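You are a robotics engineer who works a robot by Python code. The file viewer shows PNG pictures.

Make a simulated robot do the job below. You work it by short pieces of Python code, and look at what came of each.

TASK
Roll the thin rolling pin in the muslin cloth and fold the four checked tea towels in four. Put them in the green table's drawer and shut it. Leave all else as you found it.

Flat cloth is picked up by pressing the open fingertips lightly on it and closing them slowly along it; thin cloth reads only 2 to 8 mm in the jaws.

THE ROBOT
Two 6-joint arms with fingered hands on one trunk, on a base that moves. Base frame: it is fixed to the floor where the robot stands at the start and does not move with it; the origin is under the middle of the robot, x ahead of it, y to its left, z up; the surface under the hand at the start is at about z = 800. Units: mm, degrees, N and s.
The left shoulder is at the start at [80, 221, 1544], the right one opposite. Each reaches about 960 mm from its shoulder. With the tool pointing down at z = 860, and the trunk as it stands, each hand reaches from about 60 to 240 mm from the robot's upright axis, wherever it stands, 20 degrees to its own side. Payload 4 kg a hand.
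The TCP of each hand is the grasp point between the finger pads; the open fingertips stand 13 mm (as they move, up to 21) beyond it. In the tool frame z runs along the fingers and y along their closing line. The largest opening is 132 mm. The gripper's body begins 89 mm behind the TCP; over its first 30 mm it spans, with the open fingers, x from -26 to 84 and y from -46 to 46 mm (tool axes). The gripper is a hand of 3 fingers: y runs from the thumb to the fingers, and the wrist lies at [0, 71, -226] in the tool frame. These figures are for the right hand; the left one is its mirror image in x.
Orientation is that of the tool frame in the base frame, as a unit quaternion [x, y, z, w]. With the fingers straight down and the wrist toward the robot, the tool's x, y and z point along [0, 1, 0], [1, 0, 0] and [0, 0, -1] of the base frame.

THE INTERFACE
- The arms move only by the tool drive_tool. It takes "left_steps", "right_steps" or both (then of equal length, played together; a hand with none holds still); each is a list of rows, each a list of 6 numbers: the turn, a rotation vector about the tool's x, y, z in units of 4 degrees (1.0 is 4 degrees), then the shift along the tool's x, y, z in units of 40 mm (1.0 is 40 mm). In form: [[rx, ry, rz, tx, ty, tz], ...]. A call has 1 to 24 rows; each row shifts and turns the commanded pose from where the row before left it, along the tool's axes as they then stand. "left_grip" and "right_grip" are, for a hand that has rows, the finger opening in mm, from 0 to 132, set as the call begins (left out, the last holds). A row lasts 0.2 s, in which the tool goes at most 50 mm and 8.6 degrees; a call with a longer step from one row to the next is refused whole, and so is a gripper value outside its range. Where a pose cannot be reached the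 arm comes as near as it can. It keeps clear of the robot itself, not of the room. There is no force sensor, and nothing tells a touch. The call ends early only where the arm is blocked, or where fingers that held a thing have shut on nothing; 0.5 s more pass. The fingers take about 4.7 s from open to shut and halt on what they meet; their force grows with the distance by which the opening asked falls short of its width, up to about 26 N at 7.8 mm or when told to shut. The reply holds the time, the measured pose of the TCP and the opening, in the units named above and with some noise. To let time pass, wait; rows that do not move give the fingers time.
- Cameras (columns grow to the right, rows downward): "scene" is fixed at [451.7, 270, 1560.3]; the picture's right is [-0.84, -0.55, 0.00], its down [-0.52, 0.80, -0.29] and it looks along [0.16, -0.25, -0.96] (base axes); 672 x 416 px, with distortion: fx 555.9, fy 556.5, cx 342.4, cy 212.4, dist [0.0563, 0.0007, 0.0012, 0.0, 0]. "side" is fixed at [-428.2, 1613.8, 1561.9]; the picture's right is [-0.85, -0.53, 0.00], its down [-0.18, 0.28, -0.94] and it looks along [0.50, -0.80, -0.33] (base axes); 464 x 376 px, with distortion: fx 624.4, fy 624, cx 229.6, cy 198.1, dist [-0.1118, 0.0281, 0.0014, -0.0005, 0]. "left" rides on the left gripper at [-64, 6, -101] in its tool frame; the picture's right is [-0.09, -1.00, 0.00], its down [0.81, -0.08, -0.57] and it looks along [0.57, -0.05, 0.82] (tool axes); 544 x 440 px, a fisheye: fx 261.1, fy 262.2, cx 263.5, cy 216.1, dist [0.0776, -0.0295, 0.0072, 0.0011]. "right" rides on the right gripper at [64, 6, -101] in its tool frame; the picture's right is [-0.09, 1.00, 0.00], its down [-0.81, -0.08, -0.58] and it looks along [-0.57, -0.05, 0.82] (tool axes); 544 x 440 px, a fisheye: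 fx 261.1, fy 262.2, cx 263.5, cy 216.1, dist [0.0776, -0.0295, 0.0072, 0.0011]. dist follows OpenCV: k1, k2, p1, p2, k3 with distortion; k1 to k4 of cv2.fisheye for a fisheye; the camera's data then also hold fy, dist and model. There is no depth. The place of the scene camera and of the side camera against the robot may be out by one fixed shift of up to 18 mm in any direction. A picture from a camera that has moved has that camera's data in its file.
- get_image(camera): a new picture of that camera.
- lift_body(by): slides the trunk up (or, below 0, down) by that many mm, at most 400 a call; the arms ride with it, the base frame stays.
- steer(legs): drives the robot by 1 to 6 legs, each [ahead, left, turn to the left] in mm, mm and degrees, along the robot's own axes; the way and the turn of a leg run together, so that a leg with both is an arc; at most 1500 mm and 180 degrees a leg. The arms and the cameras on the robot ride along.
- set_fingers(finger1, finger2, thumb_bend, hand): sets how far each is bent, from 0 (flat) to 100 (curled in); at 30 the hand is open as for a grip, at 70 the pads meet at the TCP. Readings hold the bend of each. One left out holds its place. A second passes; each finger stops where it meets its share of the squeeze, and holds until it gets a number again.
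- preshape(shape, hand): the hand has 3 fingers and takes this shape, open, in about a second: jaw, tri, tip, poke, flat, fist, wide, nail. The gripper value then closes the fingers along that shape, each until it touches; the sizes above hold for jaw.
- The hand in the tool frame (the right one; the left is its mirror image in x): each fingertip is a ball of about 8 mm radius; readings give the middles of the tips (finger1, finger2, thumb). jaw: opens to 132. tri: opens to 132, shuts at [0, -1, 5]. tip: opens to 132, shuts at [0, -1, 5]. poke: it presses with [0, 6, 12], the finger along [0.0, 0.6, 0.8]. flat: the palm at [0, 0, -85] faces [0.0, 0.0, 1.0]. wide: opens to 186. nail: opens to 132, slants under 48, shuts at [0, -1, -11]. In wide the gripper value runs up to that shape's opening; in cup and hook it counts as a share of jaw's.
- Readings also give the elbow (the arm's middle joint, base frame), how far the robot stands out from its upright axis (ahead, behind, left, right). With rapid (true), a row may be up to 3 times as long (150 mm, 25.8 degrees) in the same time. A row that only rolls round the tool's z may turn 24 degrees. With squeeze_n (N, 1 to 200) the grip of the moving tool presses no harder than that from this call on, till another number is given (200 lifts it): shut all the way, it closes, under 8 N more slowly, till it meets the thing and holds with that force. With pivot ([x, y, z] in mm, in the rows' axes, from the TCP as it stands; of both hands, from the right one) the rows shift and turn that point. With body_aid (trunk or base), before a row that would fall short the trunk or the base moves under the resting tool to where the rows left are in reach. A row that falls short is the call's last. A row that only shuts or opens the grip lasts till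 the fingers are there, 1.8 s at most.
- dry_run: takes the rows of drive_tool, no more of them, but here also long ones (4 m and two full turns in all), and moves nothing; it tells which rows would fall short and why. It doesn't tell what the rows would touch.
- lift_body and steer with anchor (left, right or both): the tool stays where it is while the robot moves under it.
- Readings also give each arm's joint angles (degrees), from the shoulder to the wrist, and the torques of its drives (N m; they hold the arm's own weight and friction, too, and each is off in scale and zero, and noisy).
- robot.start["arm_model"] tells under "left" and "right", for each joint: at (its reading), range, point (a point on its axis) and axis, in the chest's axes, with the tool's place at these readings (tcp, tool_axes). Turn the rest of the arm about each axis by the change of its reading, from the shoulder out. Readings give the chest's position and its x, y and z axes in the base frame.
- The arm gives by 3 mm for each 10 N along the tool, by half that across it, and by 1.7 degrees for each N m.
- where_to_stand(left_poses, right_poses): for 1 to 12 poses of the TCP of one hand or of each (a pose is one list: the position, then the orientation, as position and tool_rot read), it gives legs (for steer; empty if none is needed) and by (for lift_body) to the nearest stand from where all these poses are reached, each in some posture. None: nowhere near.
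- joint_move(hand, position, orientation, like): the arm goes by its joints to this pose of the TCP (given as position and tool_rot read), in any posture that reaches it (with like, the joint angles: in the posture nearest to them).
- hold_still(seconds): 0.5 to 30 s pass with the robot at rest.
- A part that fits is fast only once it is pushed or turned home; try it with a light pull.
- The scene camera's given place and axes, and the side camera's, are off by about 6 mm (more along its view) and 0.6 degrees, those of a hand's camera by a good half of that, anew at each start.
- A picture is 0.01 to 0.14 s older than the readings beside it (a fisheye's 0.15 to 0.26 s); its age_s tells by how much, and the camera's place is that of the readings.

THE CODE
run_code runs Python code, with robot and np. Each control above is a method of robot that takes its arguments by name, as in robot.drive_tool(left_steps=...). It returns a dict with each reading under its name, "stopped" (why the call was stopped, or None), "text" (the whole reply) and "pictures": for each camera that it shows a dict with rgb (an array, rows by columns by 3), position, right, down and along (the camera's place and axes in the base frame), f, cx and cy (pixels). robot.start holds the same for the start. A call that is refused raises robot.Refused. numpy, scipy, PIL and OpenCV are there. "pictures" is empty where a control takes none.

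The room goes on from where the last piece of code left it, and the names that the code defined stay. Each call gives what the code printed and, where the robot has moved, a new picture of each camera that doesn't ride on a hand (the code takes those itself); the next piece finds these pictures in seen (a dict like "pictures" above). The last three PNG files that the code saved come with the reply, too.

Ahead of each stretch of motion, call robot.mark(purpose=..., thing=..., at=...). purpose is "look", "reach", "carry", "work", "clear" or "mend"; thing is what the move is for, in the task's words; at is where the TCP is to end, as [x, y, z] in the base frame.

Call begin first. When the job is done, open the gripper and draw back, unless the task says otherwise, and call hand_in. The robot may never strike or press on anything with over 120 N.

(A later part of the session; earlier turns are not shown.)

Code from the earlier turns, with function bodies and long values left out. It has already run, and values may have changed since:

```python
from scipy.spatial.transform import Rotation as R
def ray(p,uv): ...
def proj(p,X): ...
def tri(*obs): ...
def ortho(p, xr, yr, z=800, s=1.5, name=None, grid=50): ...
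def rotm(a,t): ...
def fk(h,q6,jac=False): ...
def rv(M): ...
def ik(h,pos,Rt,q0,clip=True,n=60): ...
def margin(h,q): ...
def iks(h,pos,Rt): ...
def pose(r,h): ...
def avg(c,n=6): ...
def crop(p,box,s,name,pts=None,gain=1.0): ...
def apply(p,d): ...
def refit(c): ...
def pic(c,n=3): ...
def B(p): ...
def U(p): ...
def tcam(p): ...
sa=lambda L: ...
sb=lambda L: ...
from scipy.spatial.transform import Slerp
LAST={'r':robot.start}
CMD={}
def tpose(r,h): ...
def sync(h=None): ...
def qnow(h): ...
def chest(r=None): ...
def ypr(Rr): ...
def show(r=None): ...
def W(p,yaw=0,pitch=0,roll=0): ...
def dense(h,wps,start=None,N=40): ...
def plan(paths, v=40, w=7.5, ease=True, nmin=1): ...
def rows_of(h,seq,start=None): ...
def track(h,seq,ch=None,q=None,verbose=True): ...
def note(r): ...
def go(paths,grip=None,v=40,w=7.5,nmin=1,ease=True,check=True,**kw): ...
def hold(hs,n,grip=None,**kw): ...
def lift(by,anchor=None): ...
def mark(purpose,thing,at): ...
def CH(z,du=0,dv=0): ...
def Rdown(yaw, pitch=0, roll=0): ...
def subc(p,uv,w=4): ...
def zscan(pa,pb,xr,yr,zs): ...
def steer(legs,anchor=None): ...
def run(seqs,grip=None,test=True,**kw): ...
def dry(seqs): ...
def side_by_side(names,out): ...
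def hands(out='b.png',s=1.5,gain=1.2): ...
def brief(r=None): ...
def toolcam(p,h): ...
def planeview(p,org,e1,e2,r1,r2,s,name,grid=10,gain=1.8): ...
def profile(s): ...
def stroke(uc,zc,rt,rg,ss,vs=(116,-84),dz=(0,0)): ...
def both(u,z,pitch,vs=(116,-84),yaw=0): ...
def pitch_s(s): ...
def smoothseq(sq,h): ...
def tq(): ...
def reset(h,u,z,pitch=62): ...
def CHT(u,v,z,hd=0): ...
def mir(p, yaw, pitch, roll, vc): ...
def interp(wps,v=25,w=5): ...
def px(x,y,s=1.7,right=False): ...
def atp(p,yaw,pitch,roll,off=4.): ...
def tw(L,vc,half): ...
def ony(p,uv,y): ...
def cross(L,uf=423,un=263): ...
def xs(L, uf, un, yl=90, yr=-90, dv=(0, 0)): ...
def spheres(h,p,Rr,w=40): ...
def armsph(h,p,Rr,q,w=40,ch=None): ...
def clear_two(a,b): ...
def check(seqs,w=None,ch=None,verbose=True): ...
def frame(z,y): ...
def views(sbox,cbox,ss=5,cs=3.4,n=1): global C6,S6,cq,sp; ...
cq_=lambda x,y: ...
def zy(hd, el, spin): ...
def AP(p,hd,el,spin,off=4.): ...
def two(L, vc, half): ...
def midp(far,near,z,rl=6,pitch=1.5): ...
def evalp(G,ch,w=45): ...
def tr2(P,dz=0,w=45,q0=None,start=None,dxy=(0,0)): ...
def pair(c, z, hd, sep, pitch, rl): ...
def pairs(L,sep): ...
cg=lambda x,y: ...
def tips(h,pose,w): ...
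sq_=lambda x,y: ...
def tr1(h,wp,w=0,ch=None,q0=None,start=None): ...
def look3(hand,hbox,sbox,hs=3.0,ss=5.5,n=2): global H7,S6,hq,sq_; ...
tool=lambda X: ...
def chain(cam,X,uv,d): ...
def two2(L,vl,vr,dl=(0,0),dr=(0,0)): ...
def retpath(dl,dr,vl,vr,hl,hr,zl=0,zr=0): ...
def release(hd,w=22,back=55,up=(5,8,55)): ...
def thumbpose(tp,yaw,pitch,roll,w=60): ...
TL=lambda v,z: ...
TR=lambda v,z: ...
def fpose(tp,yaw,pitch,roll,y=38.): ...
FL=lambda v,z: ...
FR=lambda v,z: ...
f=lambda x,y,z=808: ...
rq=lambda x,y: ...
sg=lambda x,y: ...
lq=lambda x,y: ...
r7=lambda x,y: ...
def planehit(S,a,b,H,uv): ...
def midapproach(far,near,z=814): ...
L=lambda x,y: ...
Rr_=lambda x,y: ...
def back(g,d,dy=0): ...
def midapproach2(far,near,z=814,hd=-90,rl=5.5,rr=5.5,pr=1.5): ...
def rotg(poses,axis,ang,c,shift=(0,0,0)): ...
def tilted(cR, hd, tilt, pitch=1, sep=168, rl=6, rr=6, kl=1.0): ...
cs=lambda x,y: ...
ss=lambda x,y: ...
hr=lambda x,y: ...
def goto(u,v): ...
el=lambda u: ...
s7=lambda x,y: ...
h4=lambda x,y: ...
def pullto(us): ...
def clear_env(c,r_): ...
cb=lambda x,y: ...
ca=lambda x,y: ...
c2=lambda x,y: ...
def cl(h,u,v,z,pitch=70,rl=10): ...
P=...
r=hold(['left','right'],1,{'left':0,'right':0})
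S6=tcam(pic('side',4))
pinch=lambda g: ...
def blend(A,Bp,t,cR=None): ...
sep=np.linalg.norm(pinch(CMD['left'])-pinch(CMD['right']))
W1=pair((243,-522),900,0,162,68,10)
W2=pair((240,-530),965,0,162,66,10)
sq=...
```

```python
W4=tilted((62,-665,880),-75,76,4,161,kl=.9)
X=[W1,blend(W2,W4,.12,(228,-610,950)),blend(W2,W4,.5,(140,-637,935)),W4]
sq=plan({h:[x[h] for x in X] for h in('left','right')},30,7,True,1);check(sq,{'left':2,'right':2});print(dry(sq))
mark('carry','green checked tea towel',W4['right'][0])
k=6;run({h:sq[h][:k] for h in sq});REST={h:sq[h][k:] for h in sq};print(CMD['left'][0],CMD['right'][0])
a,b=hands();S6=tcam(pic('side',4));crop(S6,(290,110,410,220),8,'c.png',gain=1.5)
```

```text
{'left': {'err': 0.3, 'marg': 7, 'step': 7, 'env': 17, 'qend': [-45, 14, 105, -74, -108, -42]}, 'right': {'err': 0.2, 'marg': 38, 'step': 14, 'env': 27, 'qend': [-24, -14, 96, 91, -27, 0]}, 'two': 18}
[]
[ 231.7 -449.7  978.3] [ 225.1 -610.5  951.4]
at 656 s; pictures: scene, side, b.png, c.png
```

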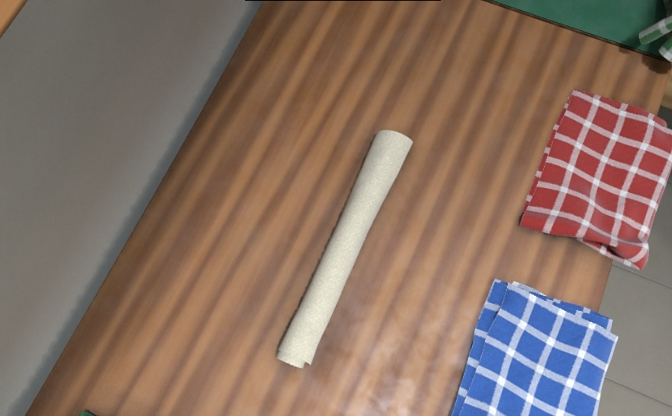

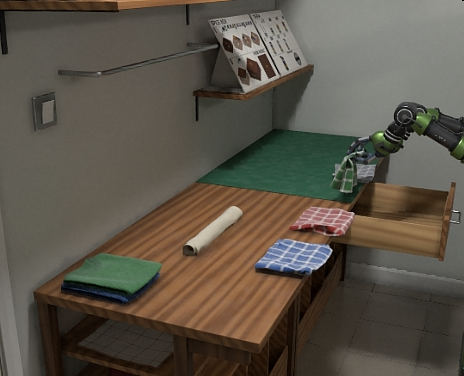

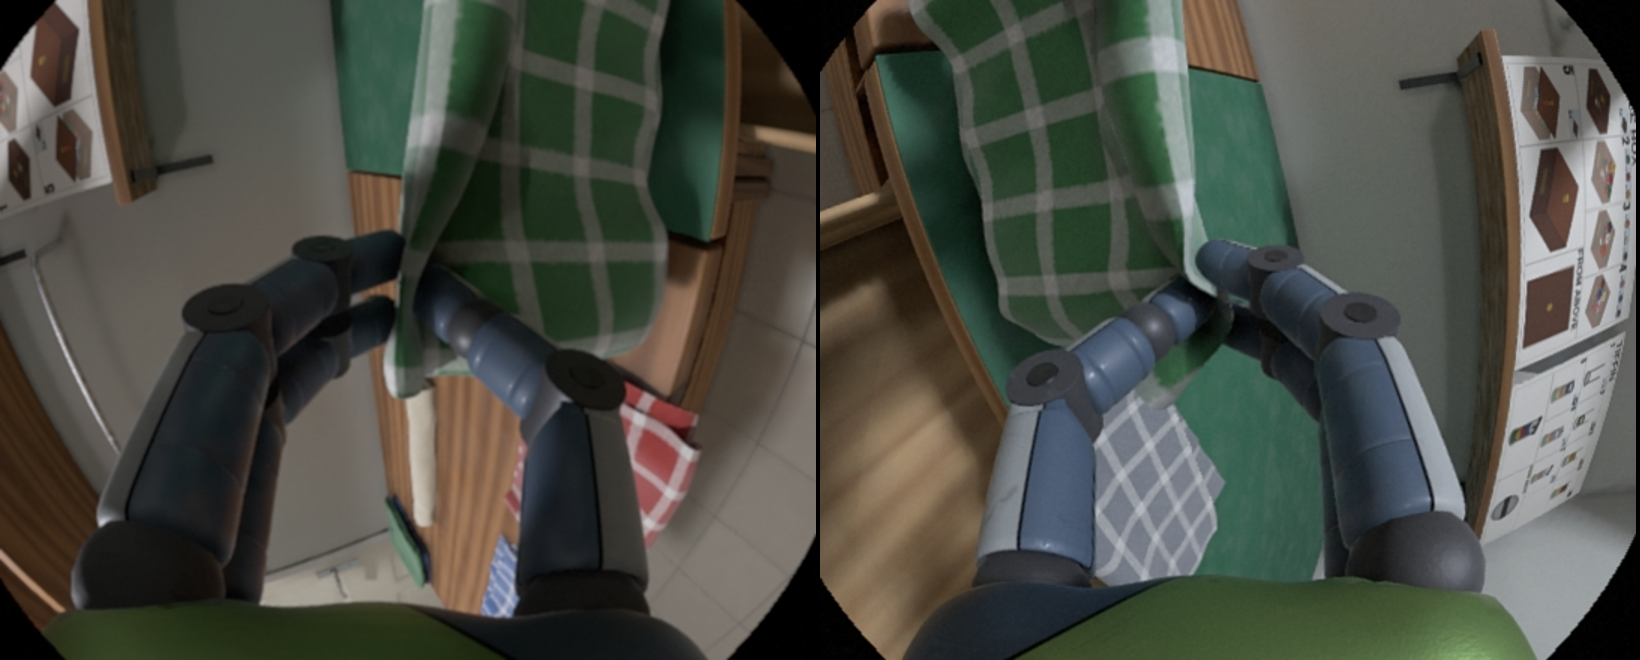

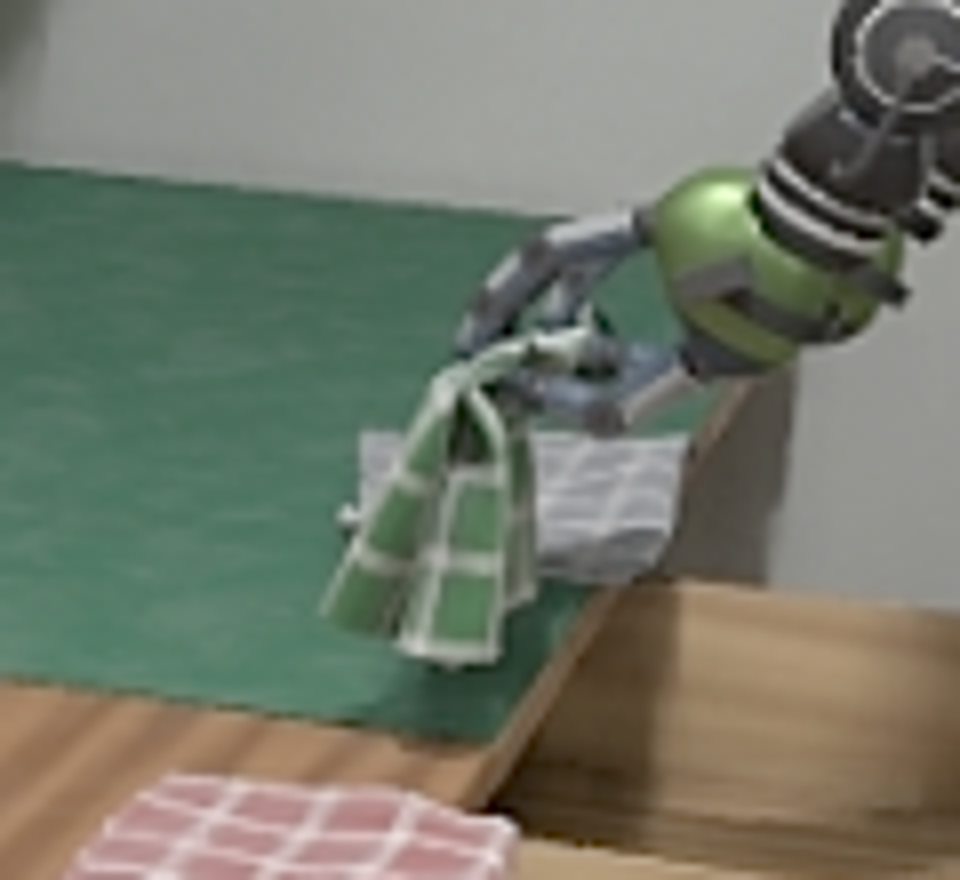

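```python
run(REST)
mark('mend','green checked tea towel',W4['right'][0])
S6=tcam(pic('side',3));crop(S6,(330,100,464,240),6,'a.png',gain=1.6)
r=hold(['right'],1,{'right':30});print(r['left_width'],r['right_width'])
look3('right',(130,20,390,330),(335,90,445,220),hs=3.2,ss=7.6);hands()
```

```text
0.0 30.9
split 832 settle 2
at 663 s; pictures: scene, side, a.png, c.png, b.png
```

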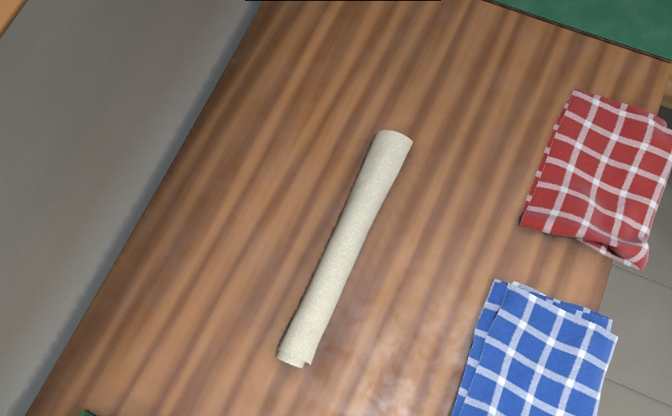

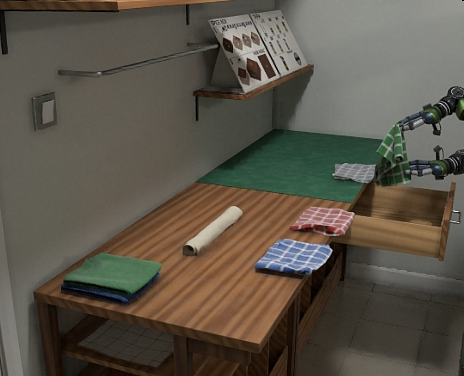

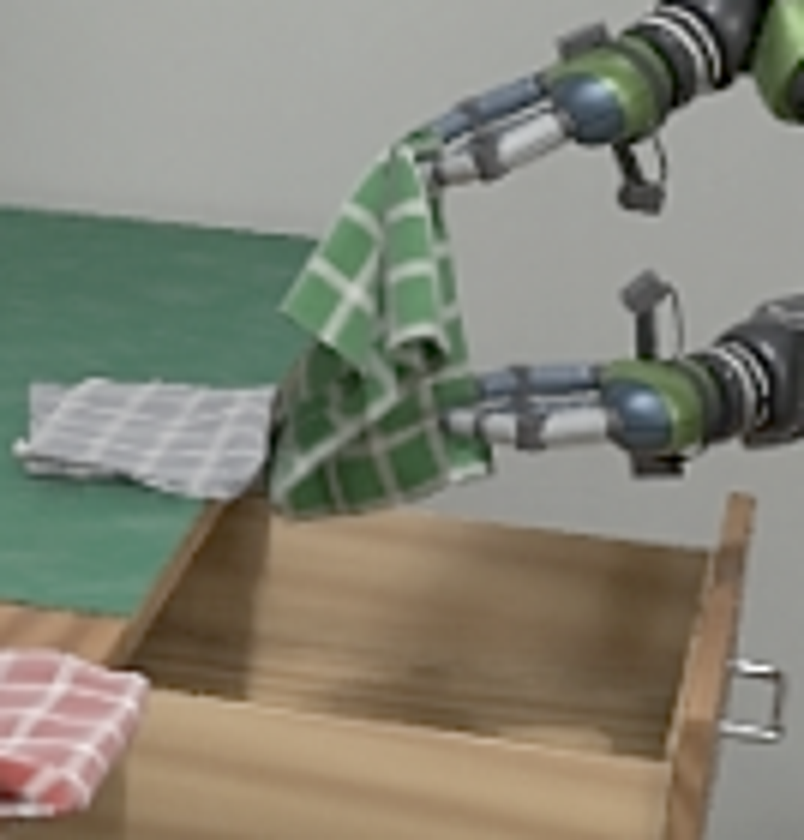

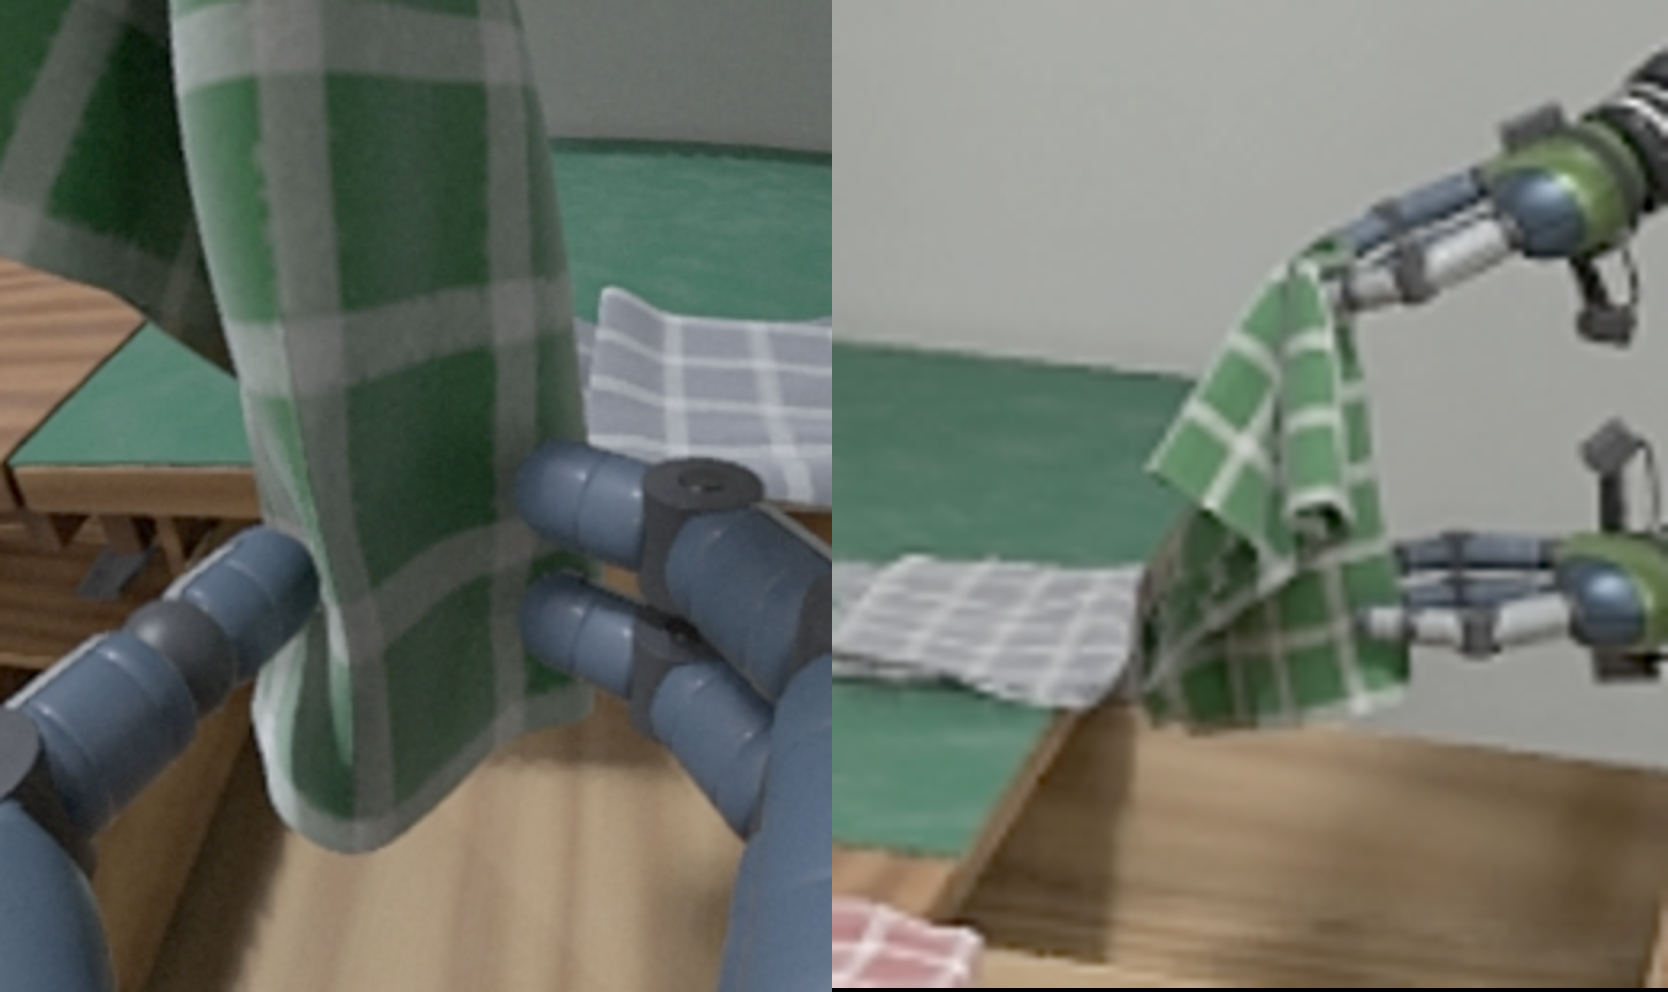

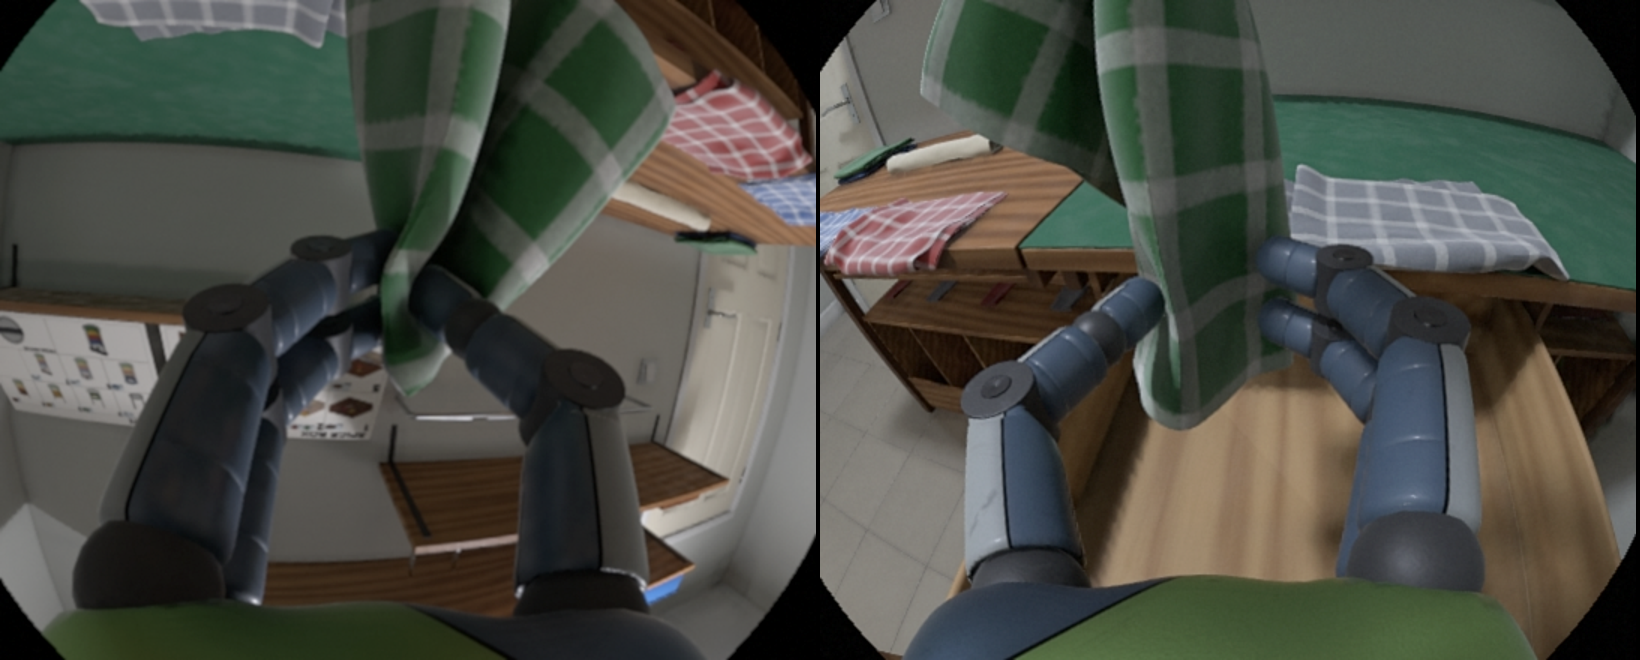

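```python
S6=tcam(pic('side',10));crop(S6,(360,115,425,195),14,'c.png',gain=1.9)
for v_ in(-650,-680,-710):print(v_,ony(S6,sq_(1148,700),v_),ony(S6,sq_(1190,732),v_))
p,Rr=tpose(LAST['r'],'right')
X,e=tri((H7,hq(355,850)),(S6,sq_(1408,680)));print('ridge end',X,e,tool(X))
X,e=tri((H7,hq(355,630)),(S6,sq_(1405,600)));print(X,e,tool(X))
b=tcam(pic('right',5));crop(b,(190,100,340,300),5,'a.png',gain=2.2)
a=tcam(pic('left',5));crop(a,(200,0,460,220),4.5,'b.png',gain=2.2)
```

```text
-650 [[ 164.8 -650.   825.5]] [[ 142.4 -650.   811.4]]
-680 [[ 169.  -680.   815.9]] [[ 146.3 -680.   801.7]]
-710 [[ 173.1 -710.   806.4]] [[ 150.1 -710.   792. ]]
ridge end [  36.3 -658.4  848.6] [2.6, 2.6] [-34.2 -13.6 -14.1]
[  43.2 -662.2  888.5] [1.7, 1.7] [  6.1  -7.9 -13.5]
at 663 s; pictures: c.png, a.png, b.png
```

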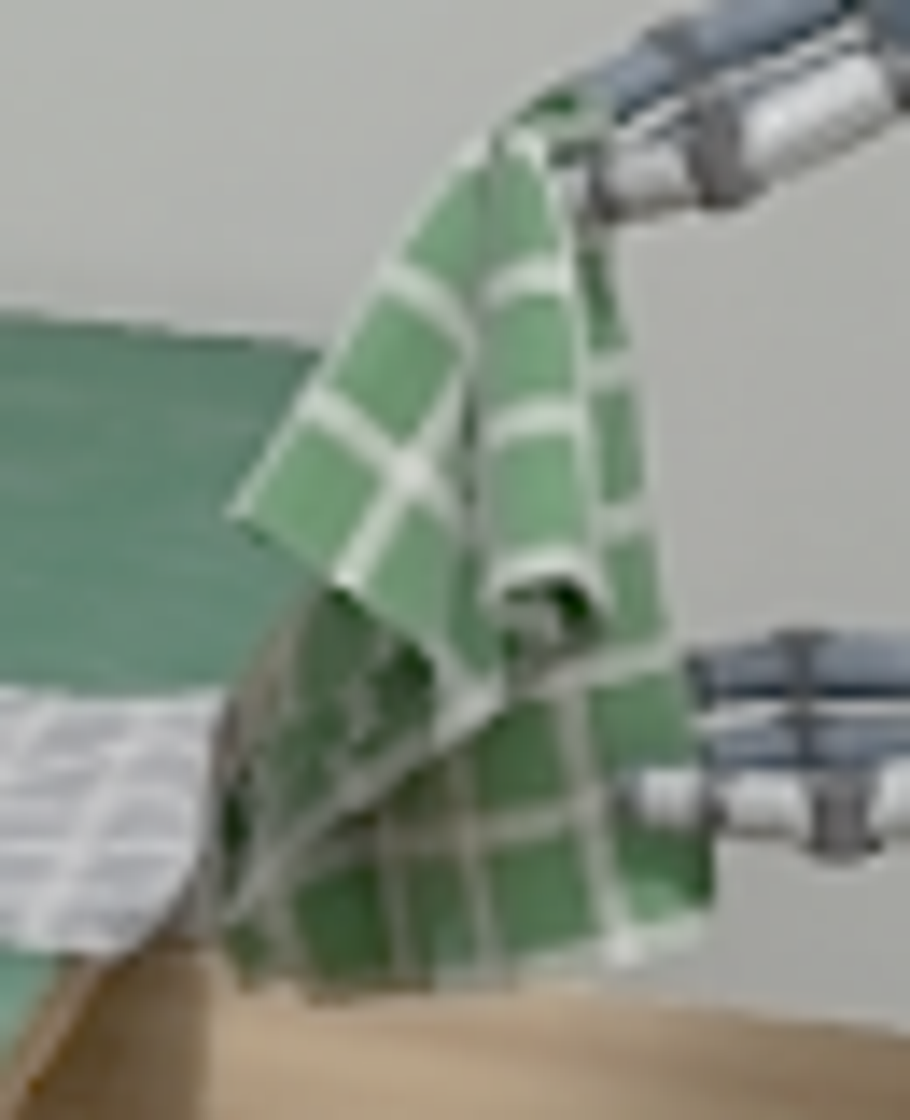

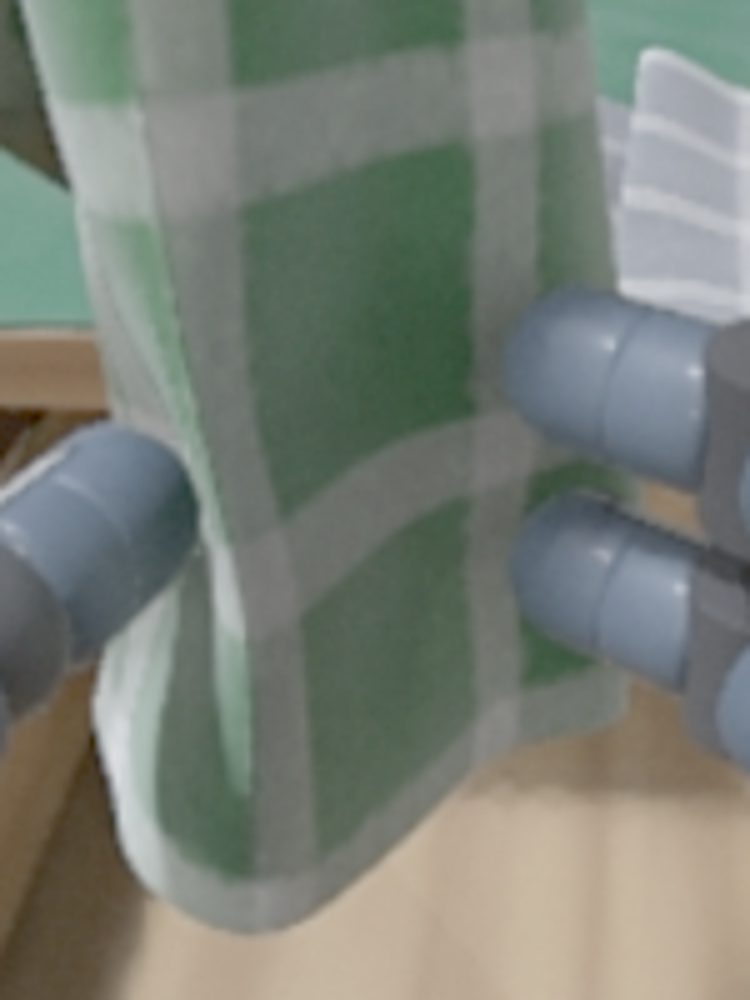

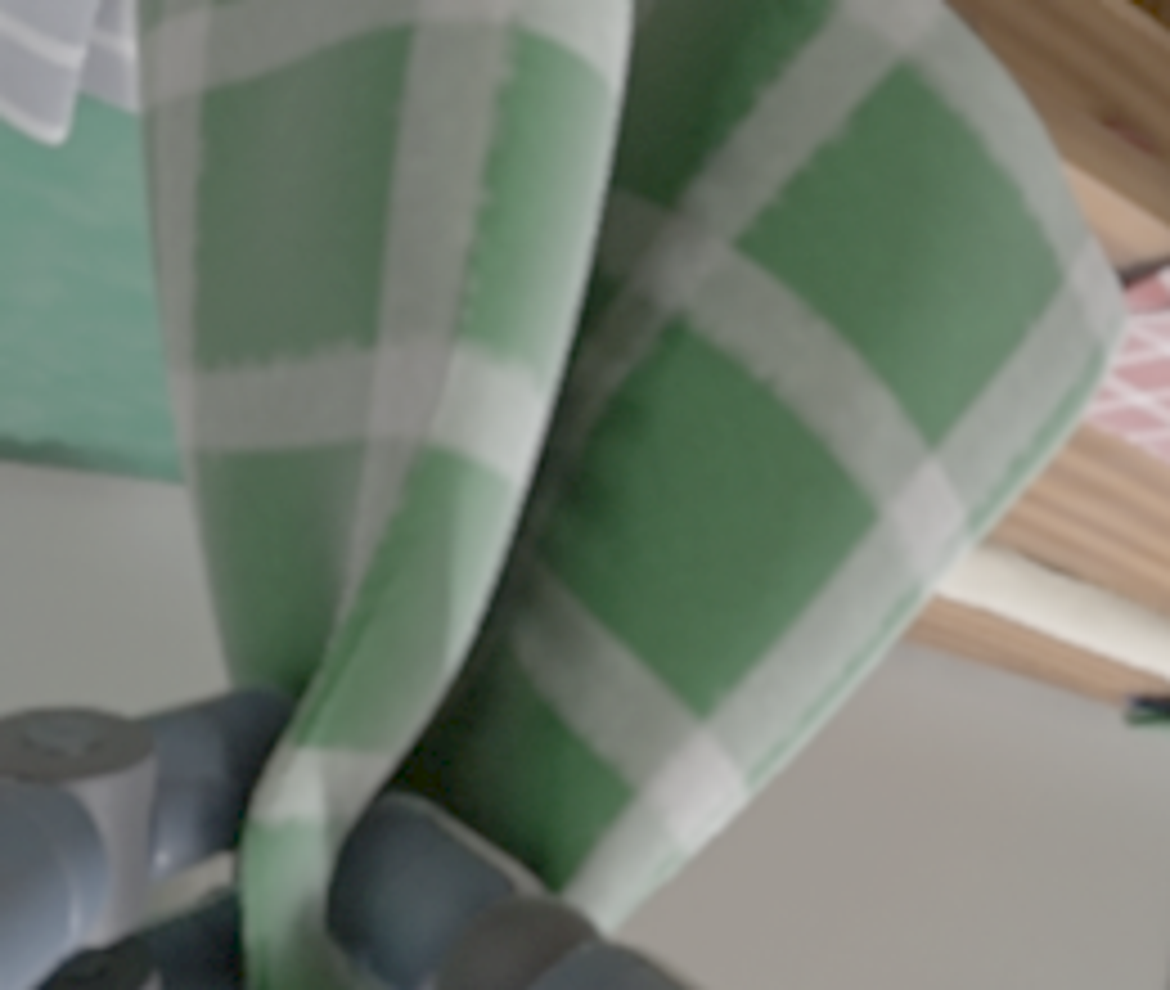

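```python
g=CMD['right'];tg=(g[0]+g[1]@np.array([11,-8,17.]),g[1])
sq={'right':[(g[0]+(tg[0]-g[0])*t,g[1]) for t in(.15,.5,.85,1)]};check(sq,{'left':2,'right':40})
mark('mend','green checked tea towel',tg[0])
run(sq,{'right':40})
H=tcam(pic('right',2));crop(H,(130,20,390,330),3,'a.png',gain=1.8)
r=hold(['right'],1,{'right':0});print(r['left_width'],r['right_width'])
look3('right',(130,20,390,330),(335,90,445,220),hs=3.2,ss=7.6)
print(np.linalg.norm(pinch(CMD['left'])-pinch(CMD['right'])))
```

```text
{'right': {'err': 0.1, 'marg': 51, 'step': 1, 'env': 88, 'qend': [-25, -11, 95, 87, -26, 4]}, 'two': 20}
0.0 0.0
split 832 settle 0
149.3325638924024
at 668 s; pictures: scene, side, a.png, c.png
```

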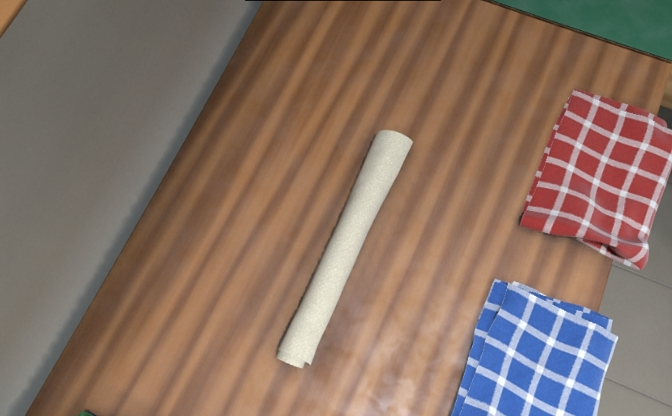

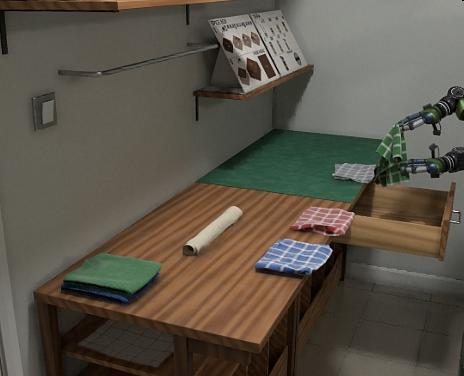

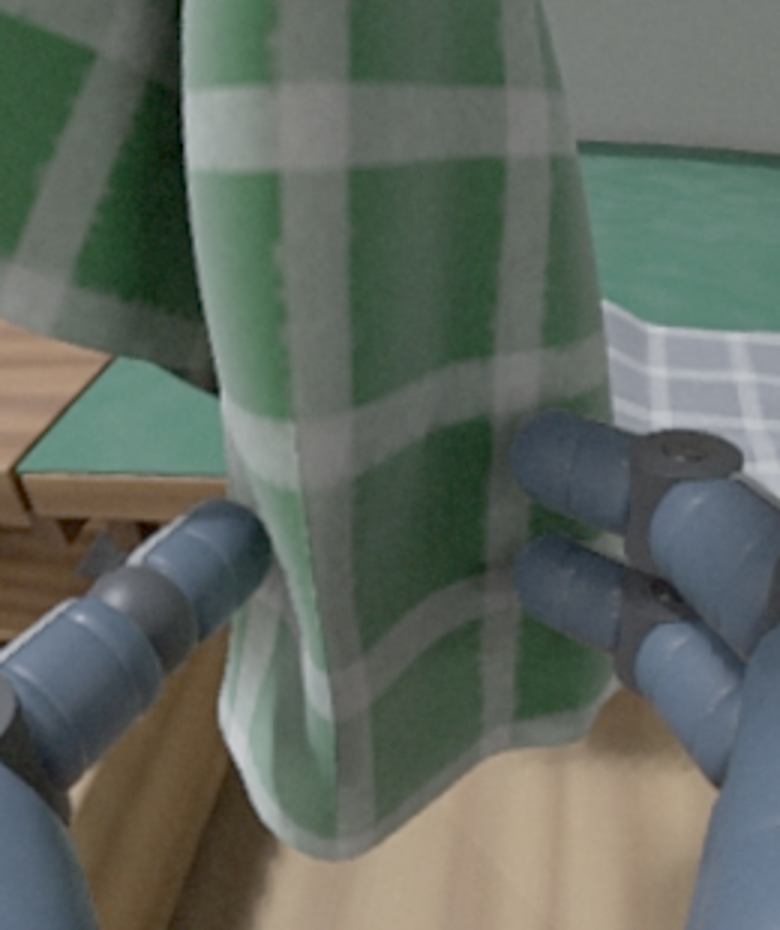

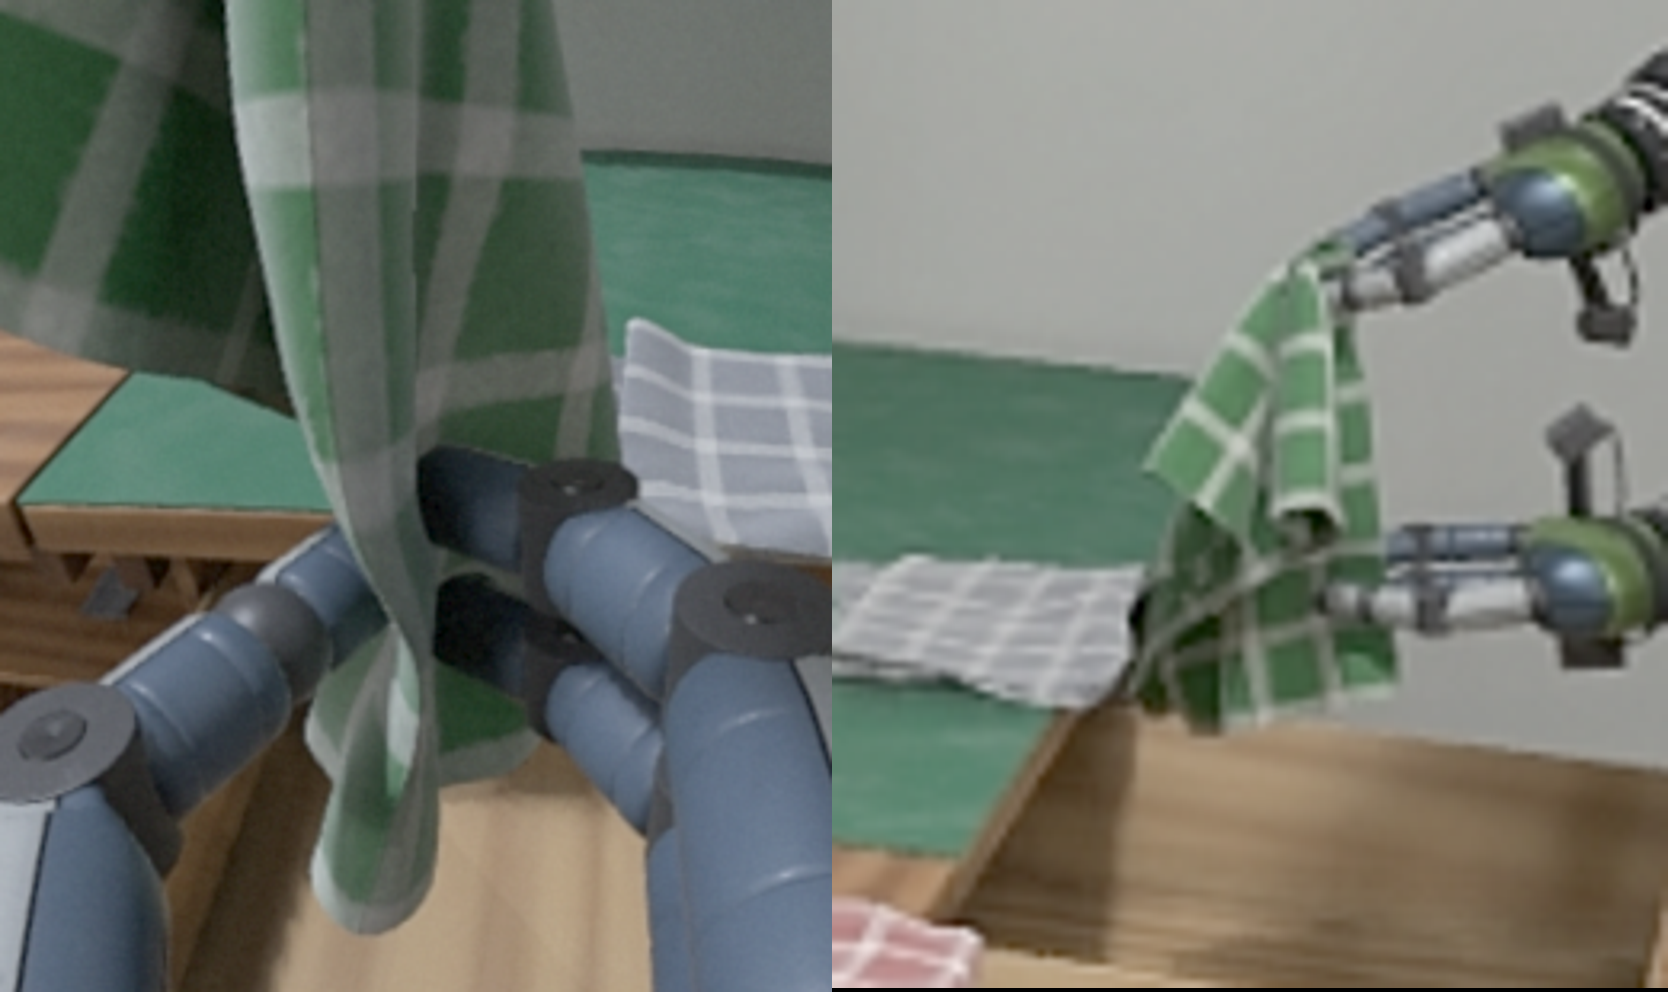

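```python
now={h:CMD[h] for h in('left','right')}
E=pair((112,-713),885,0,150,70,12);E['right']=(E['right'][0]+E['right'][1][:,2]*11,E['right'][1])
X=[blend(now,E,.35,(85,-715,885)),blend(now,E,.7,(108,-760,883)),E]
sq=plan({h:[x[h] for x in X] for h in('left','right')},30,7,True,1);o=check(sq,{'left':2,'right':2});print(dry(sq),len(sq['left']))
assert o['left']['err']<1.5 and o['two']>8
mark('carry','green checked tea towel',E['right'][0])
run(sq)
a,b=hands();S6=tcam(pic('side',6));crop(S6,(345,120,445,225),9,'c.png',gain=1.7)
```

```text
{'left': {'err': 0.0, 'marg': 5, 'step': 6, 'env': 122, 'qend': [-23, -3, 105, -2, -71, 13]}, 'right': {'err': 0.1, 'marg': 40, 'step': 10, 'env': 99, 'qend': [-10, -6, 107, 4, -71, -1]}, 'two': 19}
[] 14
at 672 s; pictures: scene, side, b.png, c.png
```

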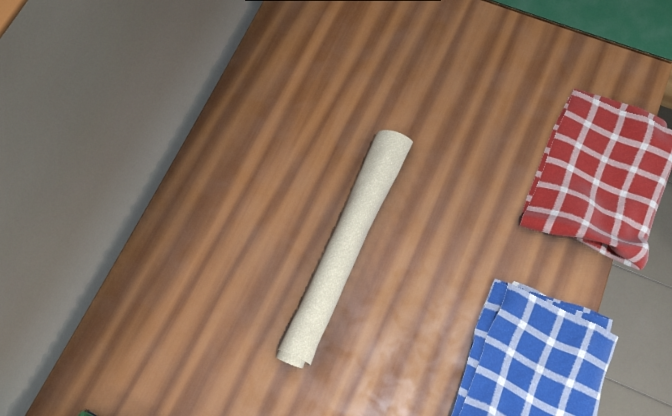

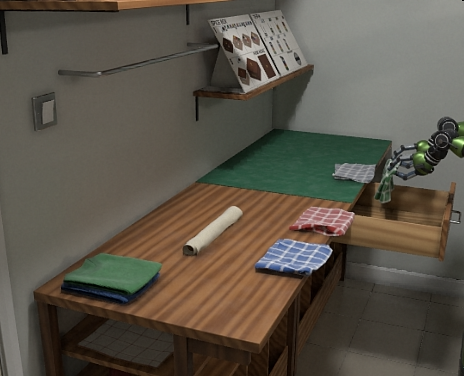

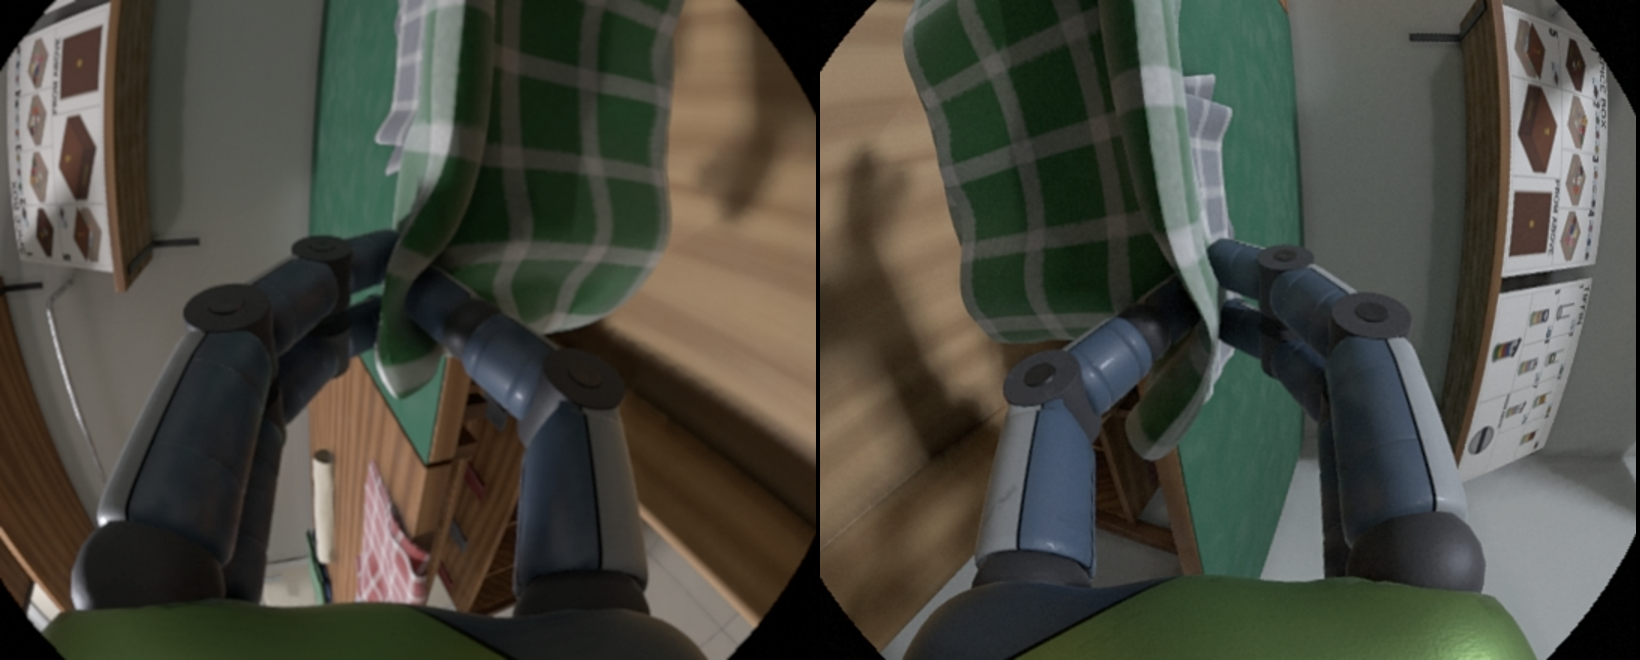

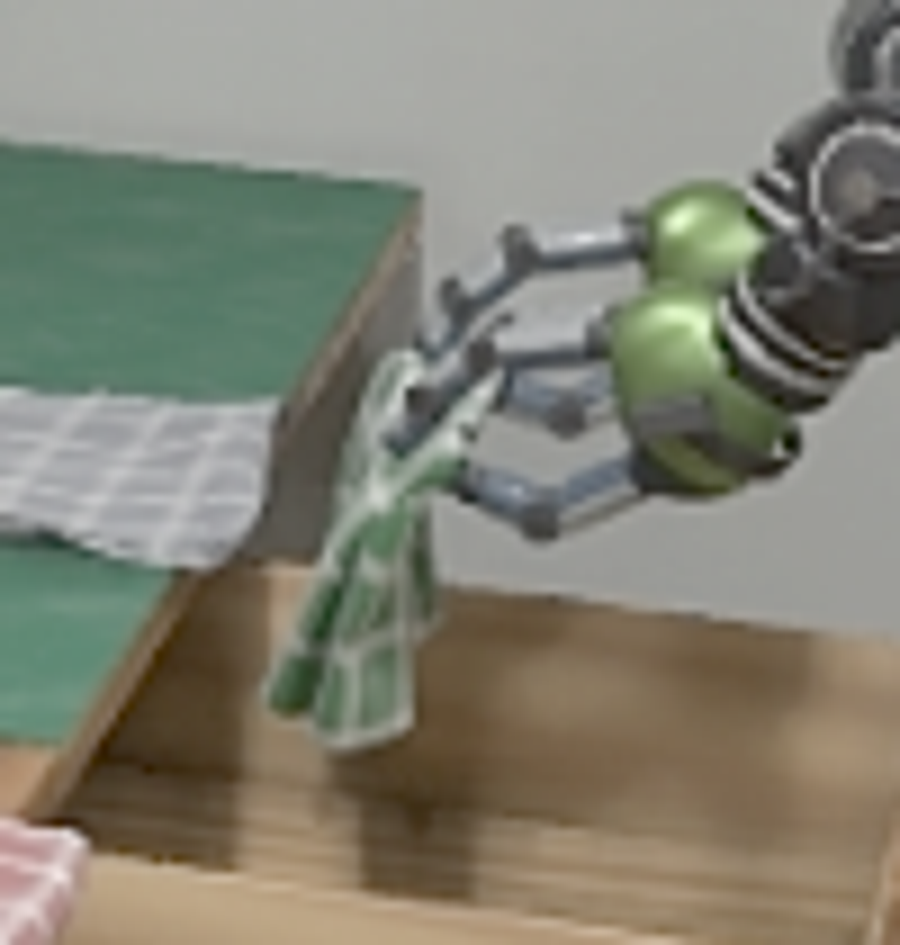

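```python
s9=lambda x,y:(345+x/9-.5,120+y/9-.5)
print(ony(S6,s9(335,750),-610),ony(S6,s9(410,735),-625),ony(S6,s9(280,712),-610))
def lay(L,vc,sep,rl,dr=0,dl=0):
    P=pairs([(u,vc,z,0,p_,rl) for u,z,p_ in L],sep)
    P['right']=[(p_+R_[:,2]*dr,R_) for p_,R_ in P['right']];P['left']=[(p_+R_[:,2]*dl,R_) for p_,R_ in P['left']];return P
Lg=[(135,815,74),(172,768,76),(180,752,75),(160,739,70),(126,718,61),(92,690,52),(70,666,46),(58,651,43)]
P=lay(Lg,-713,150,12,11);sq=plan(P,20,6,True,1);o=check(sq,{'left':2,'right':2});print(len(sq['left']),dry(sq))
for L_ in([(58,651,43)],[(42,650,39)],[(28,651,34)],[(20,670,34)],[(15,720,42)],[(20,790,52)]):
    Q=lay(L_,-713,150,12,11);print(L_,[round(float(clear_env(*spheres(h,*Q[h][0],30)))) for h in Q],[round(float(clear_env(*[x[3:] for x in spheres(h,*Q[h][0],30)]))) for h in Q],tips('right',Q['right'][0],30)[2])
```

```text
[[ 131. -610.  757.]] [[ 102.1 -625.   762.9]] [[ 155.4 -610.   770.6]]
{'left': {'err': 0.2, 'marg': 44, 'step': 6, 'env': 17, 'qend': [-21, 5, 68, 8, -67, 10]}, 'right': {'err': 0.3, 'marg': 42, 'step': 6, 'env': 9, 'qend': [-9, 3, 68, 9, -68, -2]}, 'two': 24}
18 []
[(58, 651, 43)] [7, -1] [13, 5] [  49. -786.  627.]
[(42, 650, 39)] [8, -1] [15, 7] [  31. -786.  627.]
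[(28, 651, 34)] [10, 1] [20, 11] [  15. -786.  629.]
[(20, 670, 34)] [21, 20] [21, 27] [   7. -786.  648.]
[(15, 720, 42)] [12, 15] [12, 15] [   5. -786.  697.]
[(20, 790, 52)] [45, 49] [45, 49] [  14. -786.  765.]
at 672 s; pictures: scene, side
```

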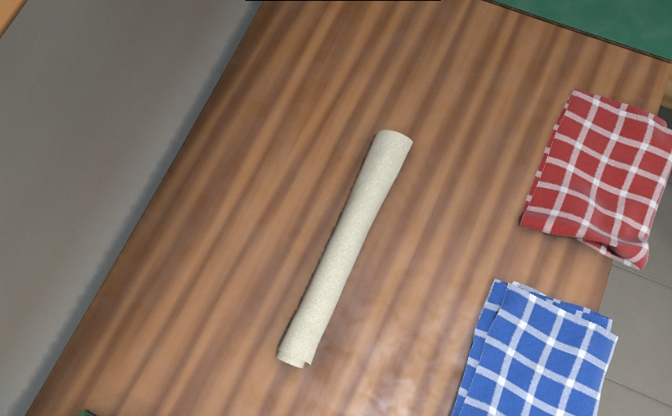

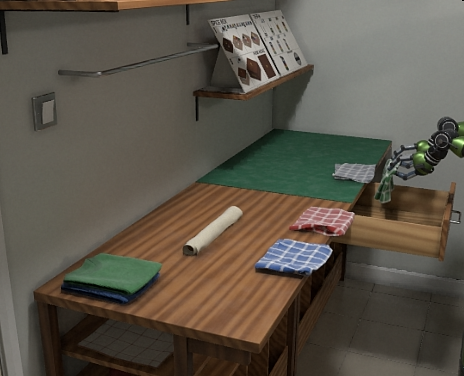

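```python
def lay(L,vc,sep,rl,dr=0,dl=0):
    P=pairs([(u,vc,z,0,p_,rl) for u,z,p_ in L],sep)
    P['right']=[(p_+np.array([dr,0,0]),R_) for p_,R_ in P['right']];P['left']=[(p_+np.array([dl,0,0]),R_) for p_,R_ in P['left']];return P
Lg=[(132,812,74),(170,764,77),(182,746,76),(160,734,70),(124,714,60),(88,687,50),(64,664,43),(51,650,40)]
P=lay(Lg,-713,150,12,10);sq=plan(P,19,6,True,1);o=check(sq,{'left':2,'right':2});print(len(sq['left']),dry(sq))
assert min(o['left']['env'],o['right']['env'])>8
mark('carry','green checked tea towel',P['right'][-1][0])
run(sq)
a,b=hands(gain=1.6);S6=tcam(pic('side',6));crop(S6,(350,150,460,250),9,'c.png',gain=1.7)
```

```text
{'left': {'err': 0.2, 'marg': 43, 'step': 6, 'env': 16, 'qend': [-21, 6, 68, 9, -71, 10]}, 'right': {'err': 0.2, 'marg': 42, 'step': 6, 'env': 13, 'qend': [-8, 3, 70, 10, -73, -2]}, 'two': 25}
19 []
at 676 s; pictures: scene, side, b.png, c.png
```

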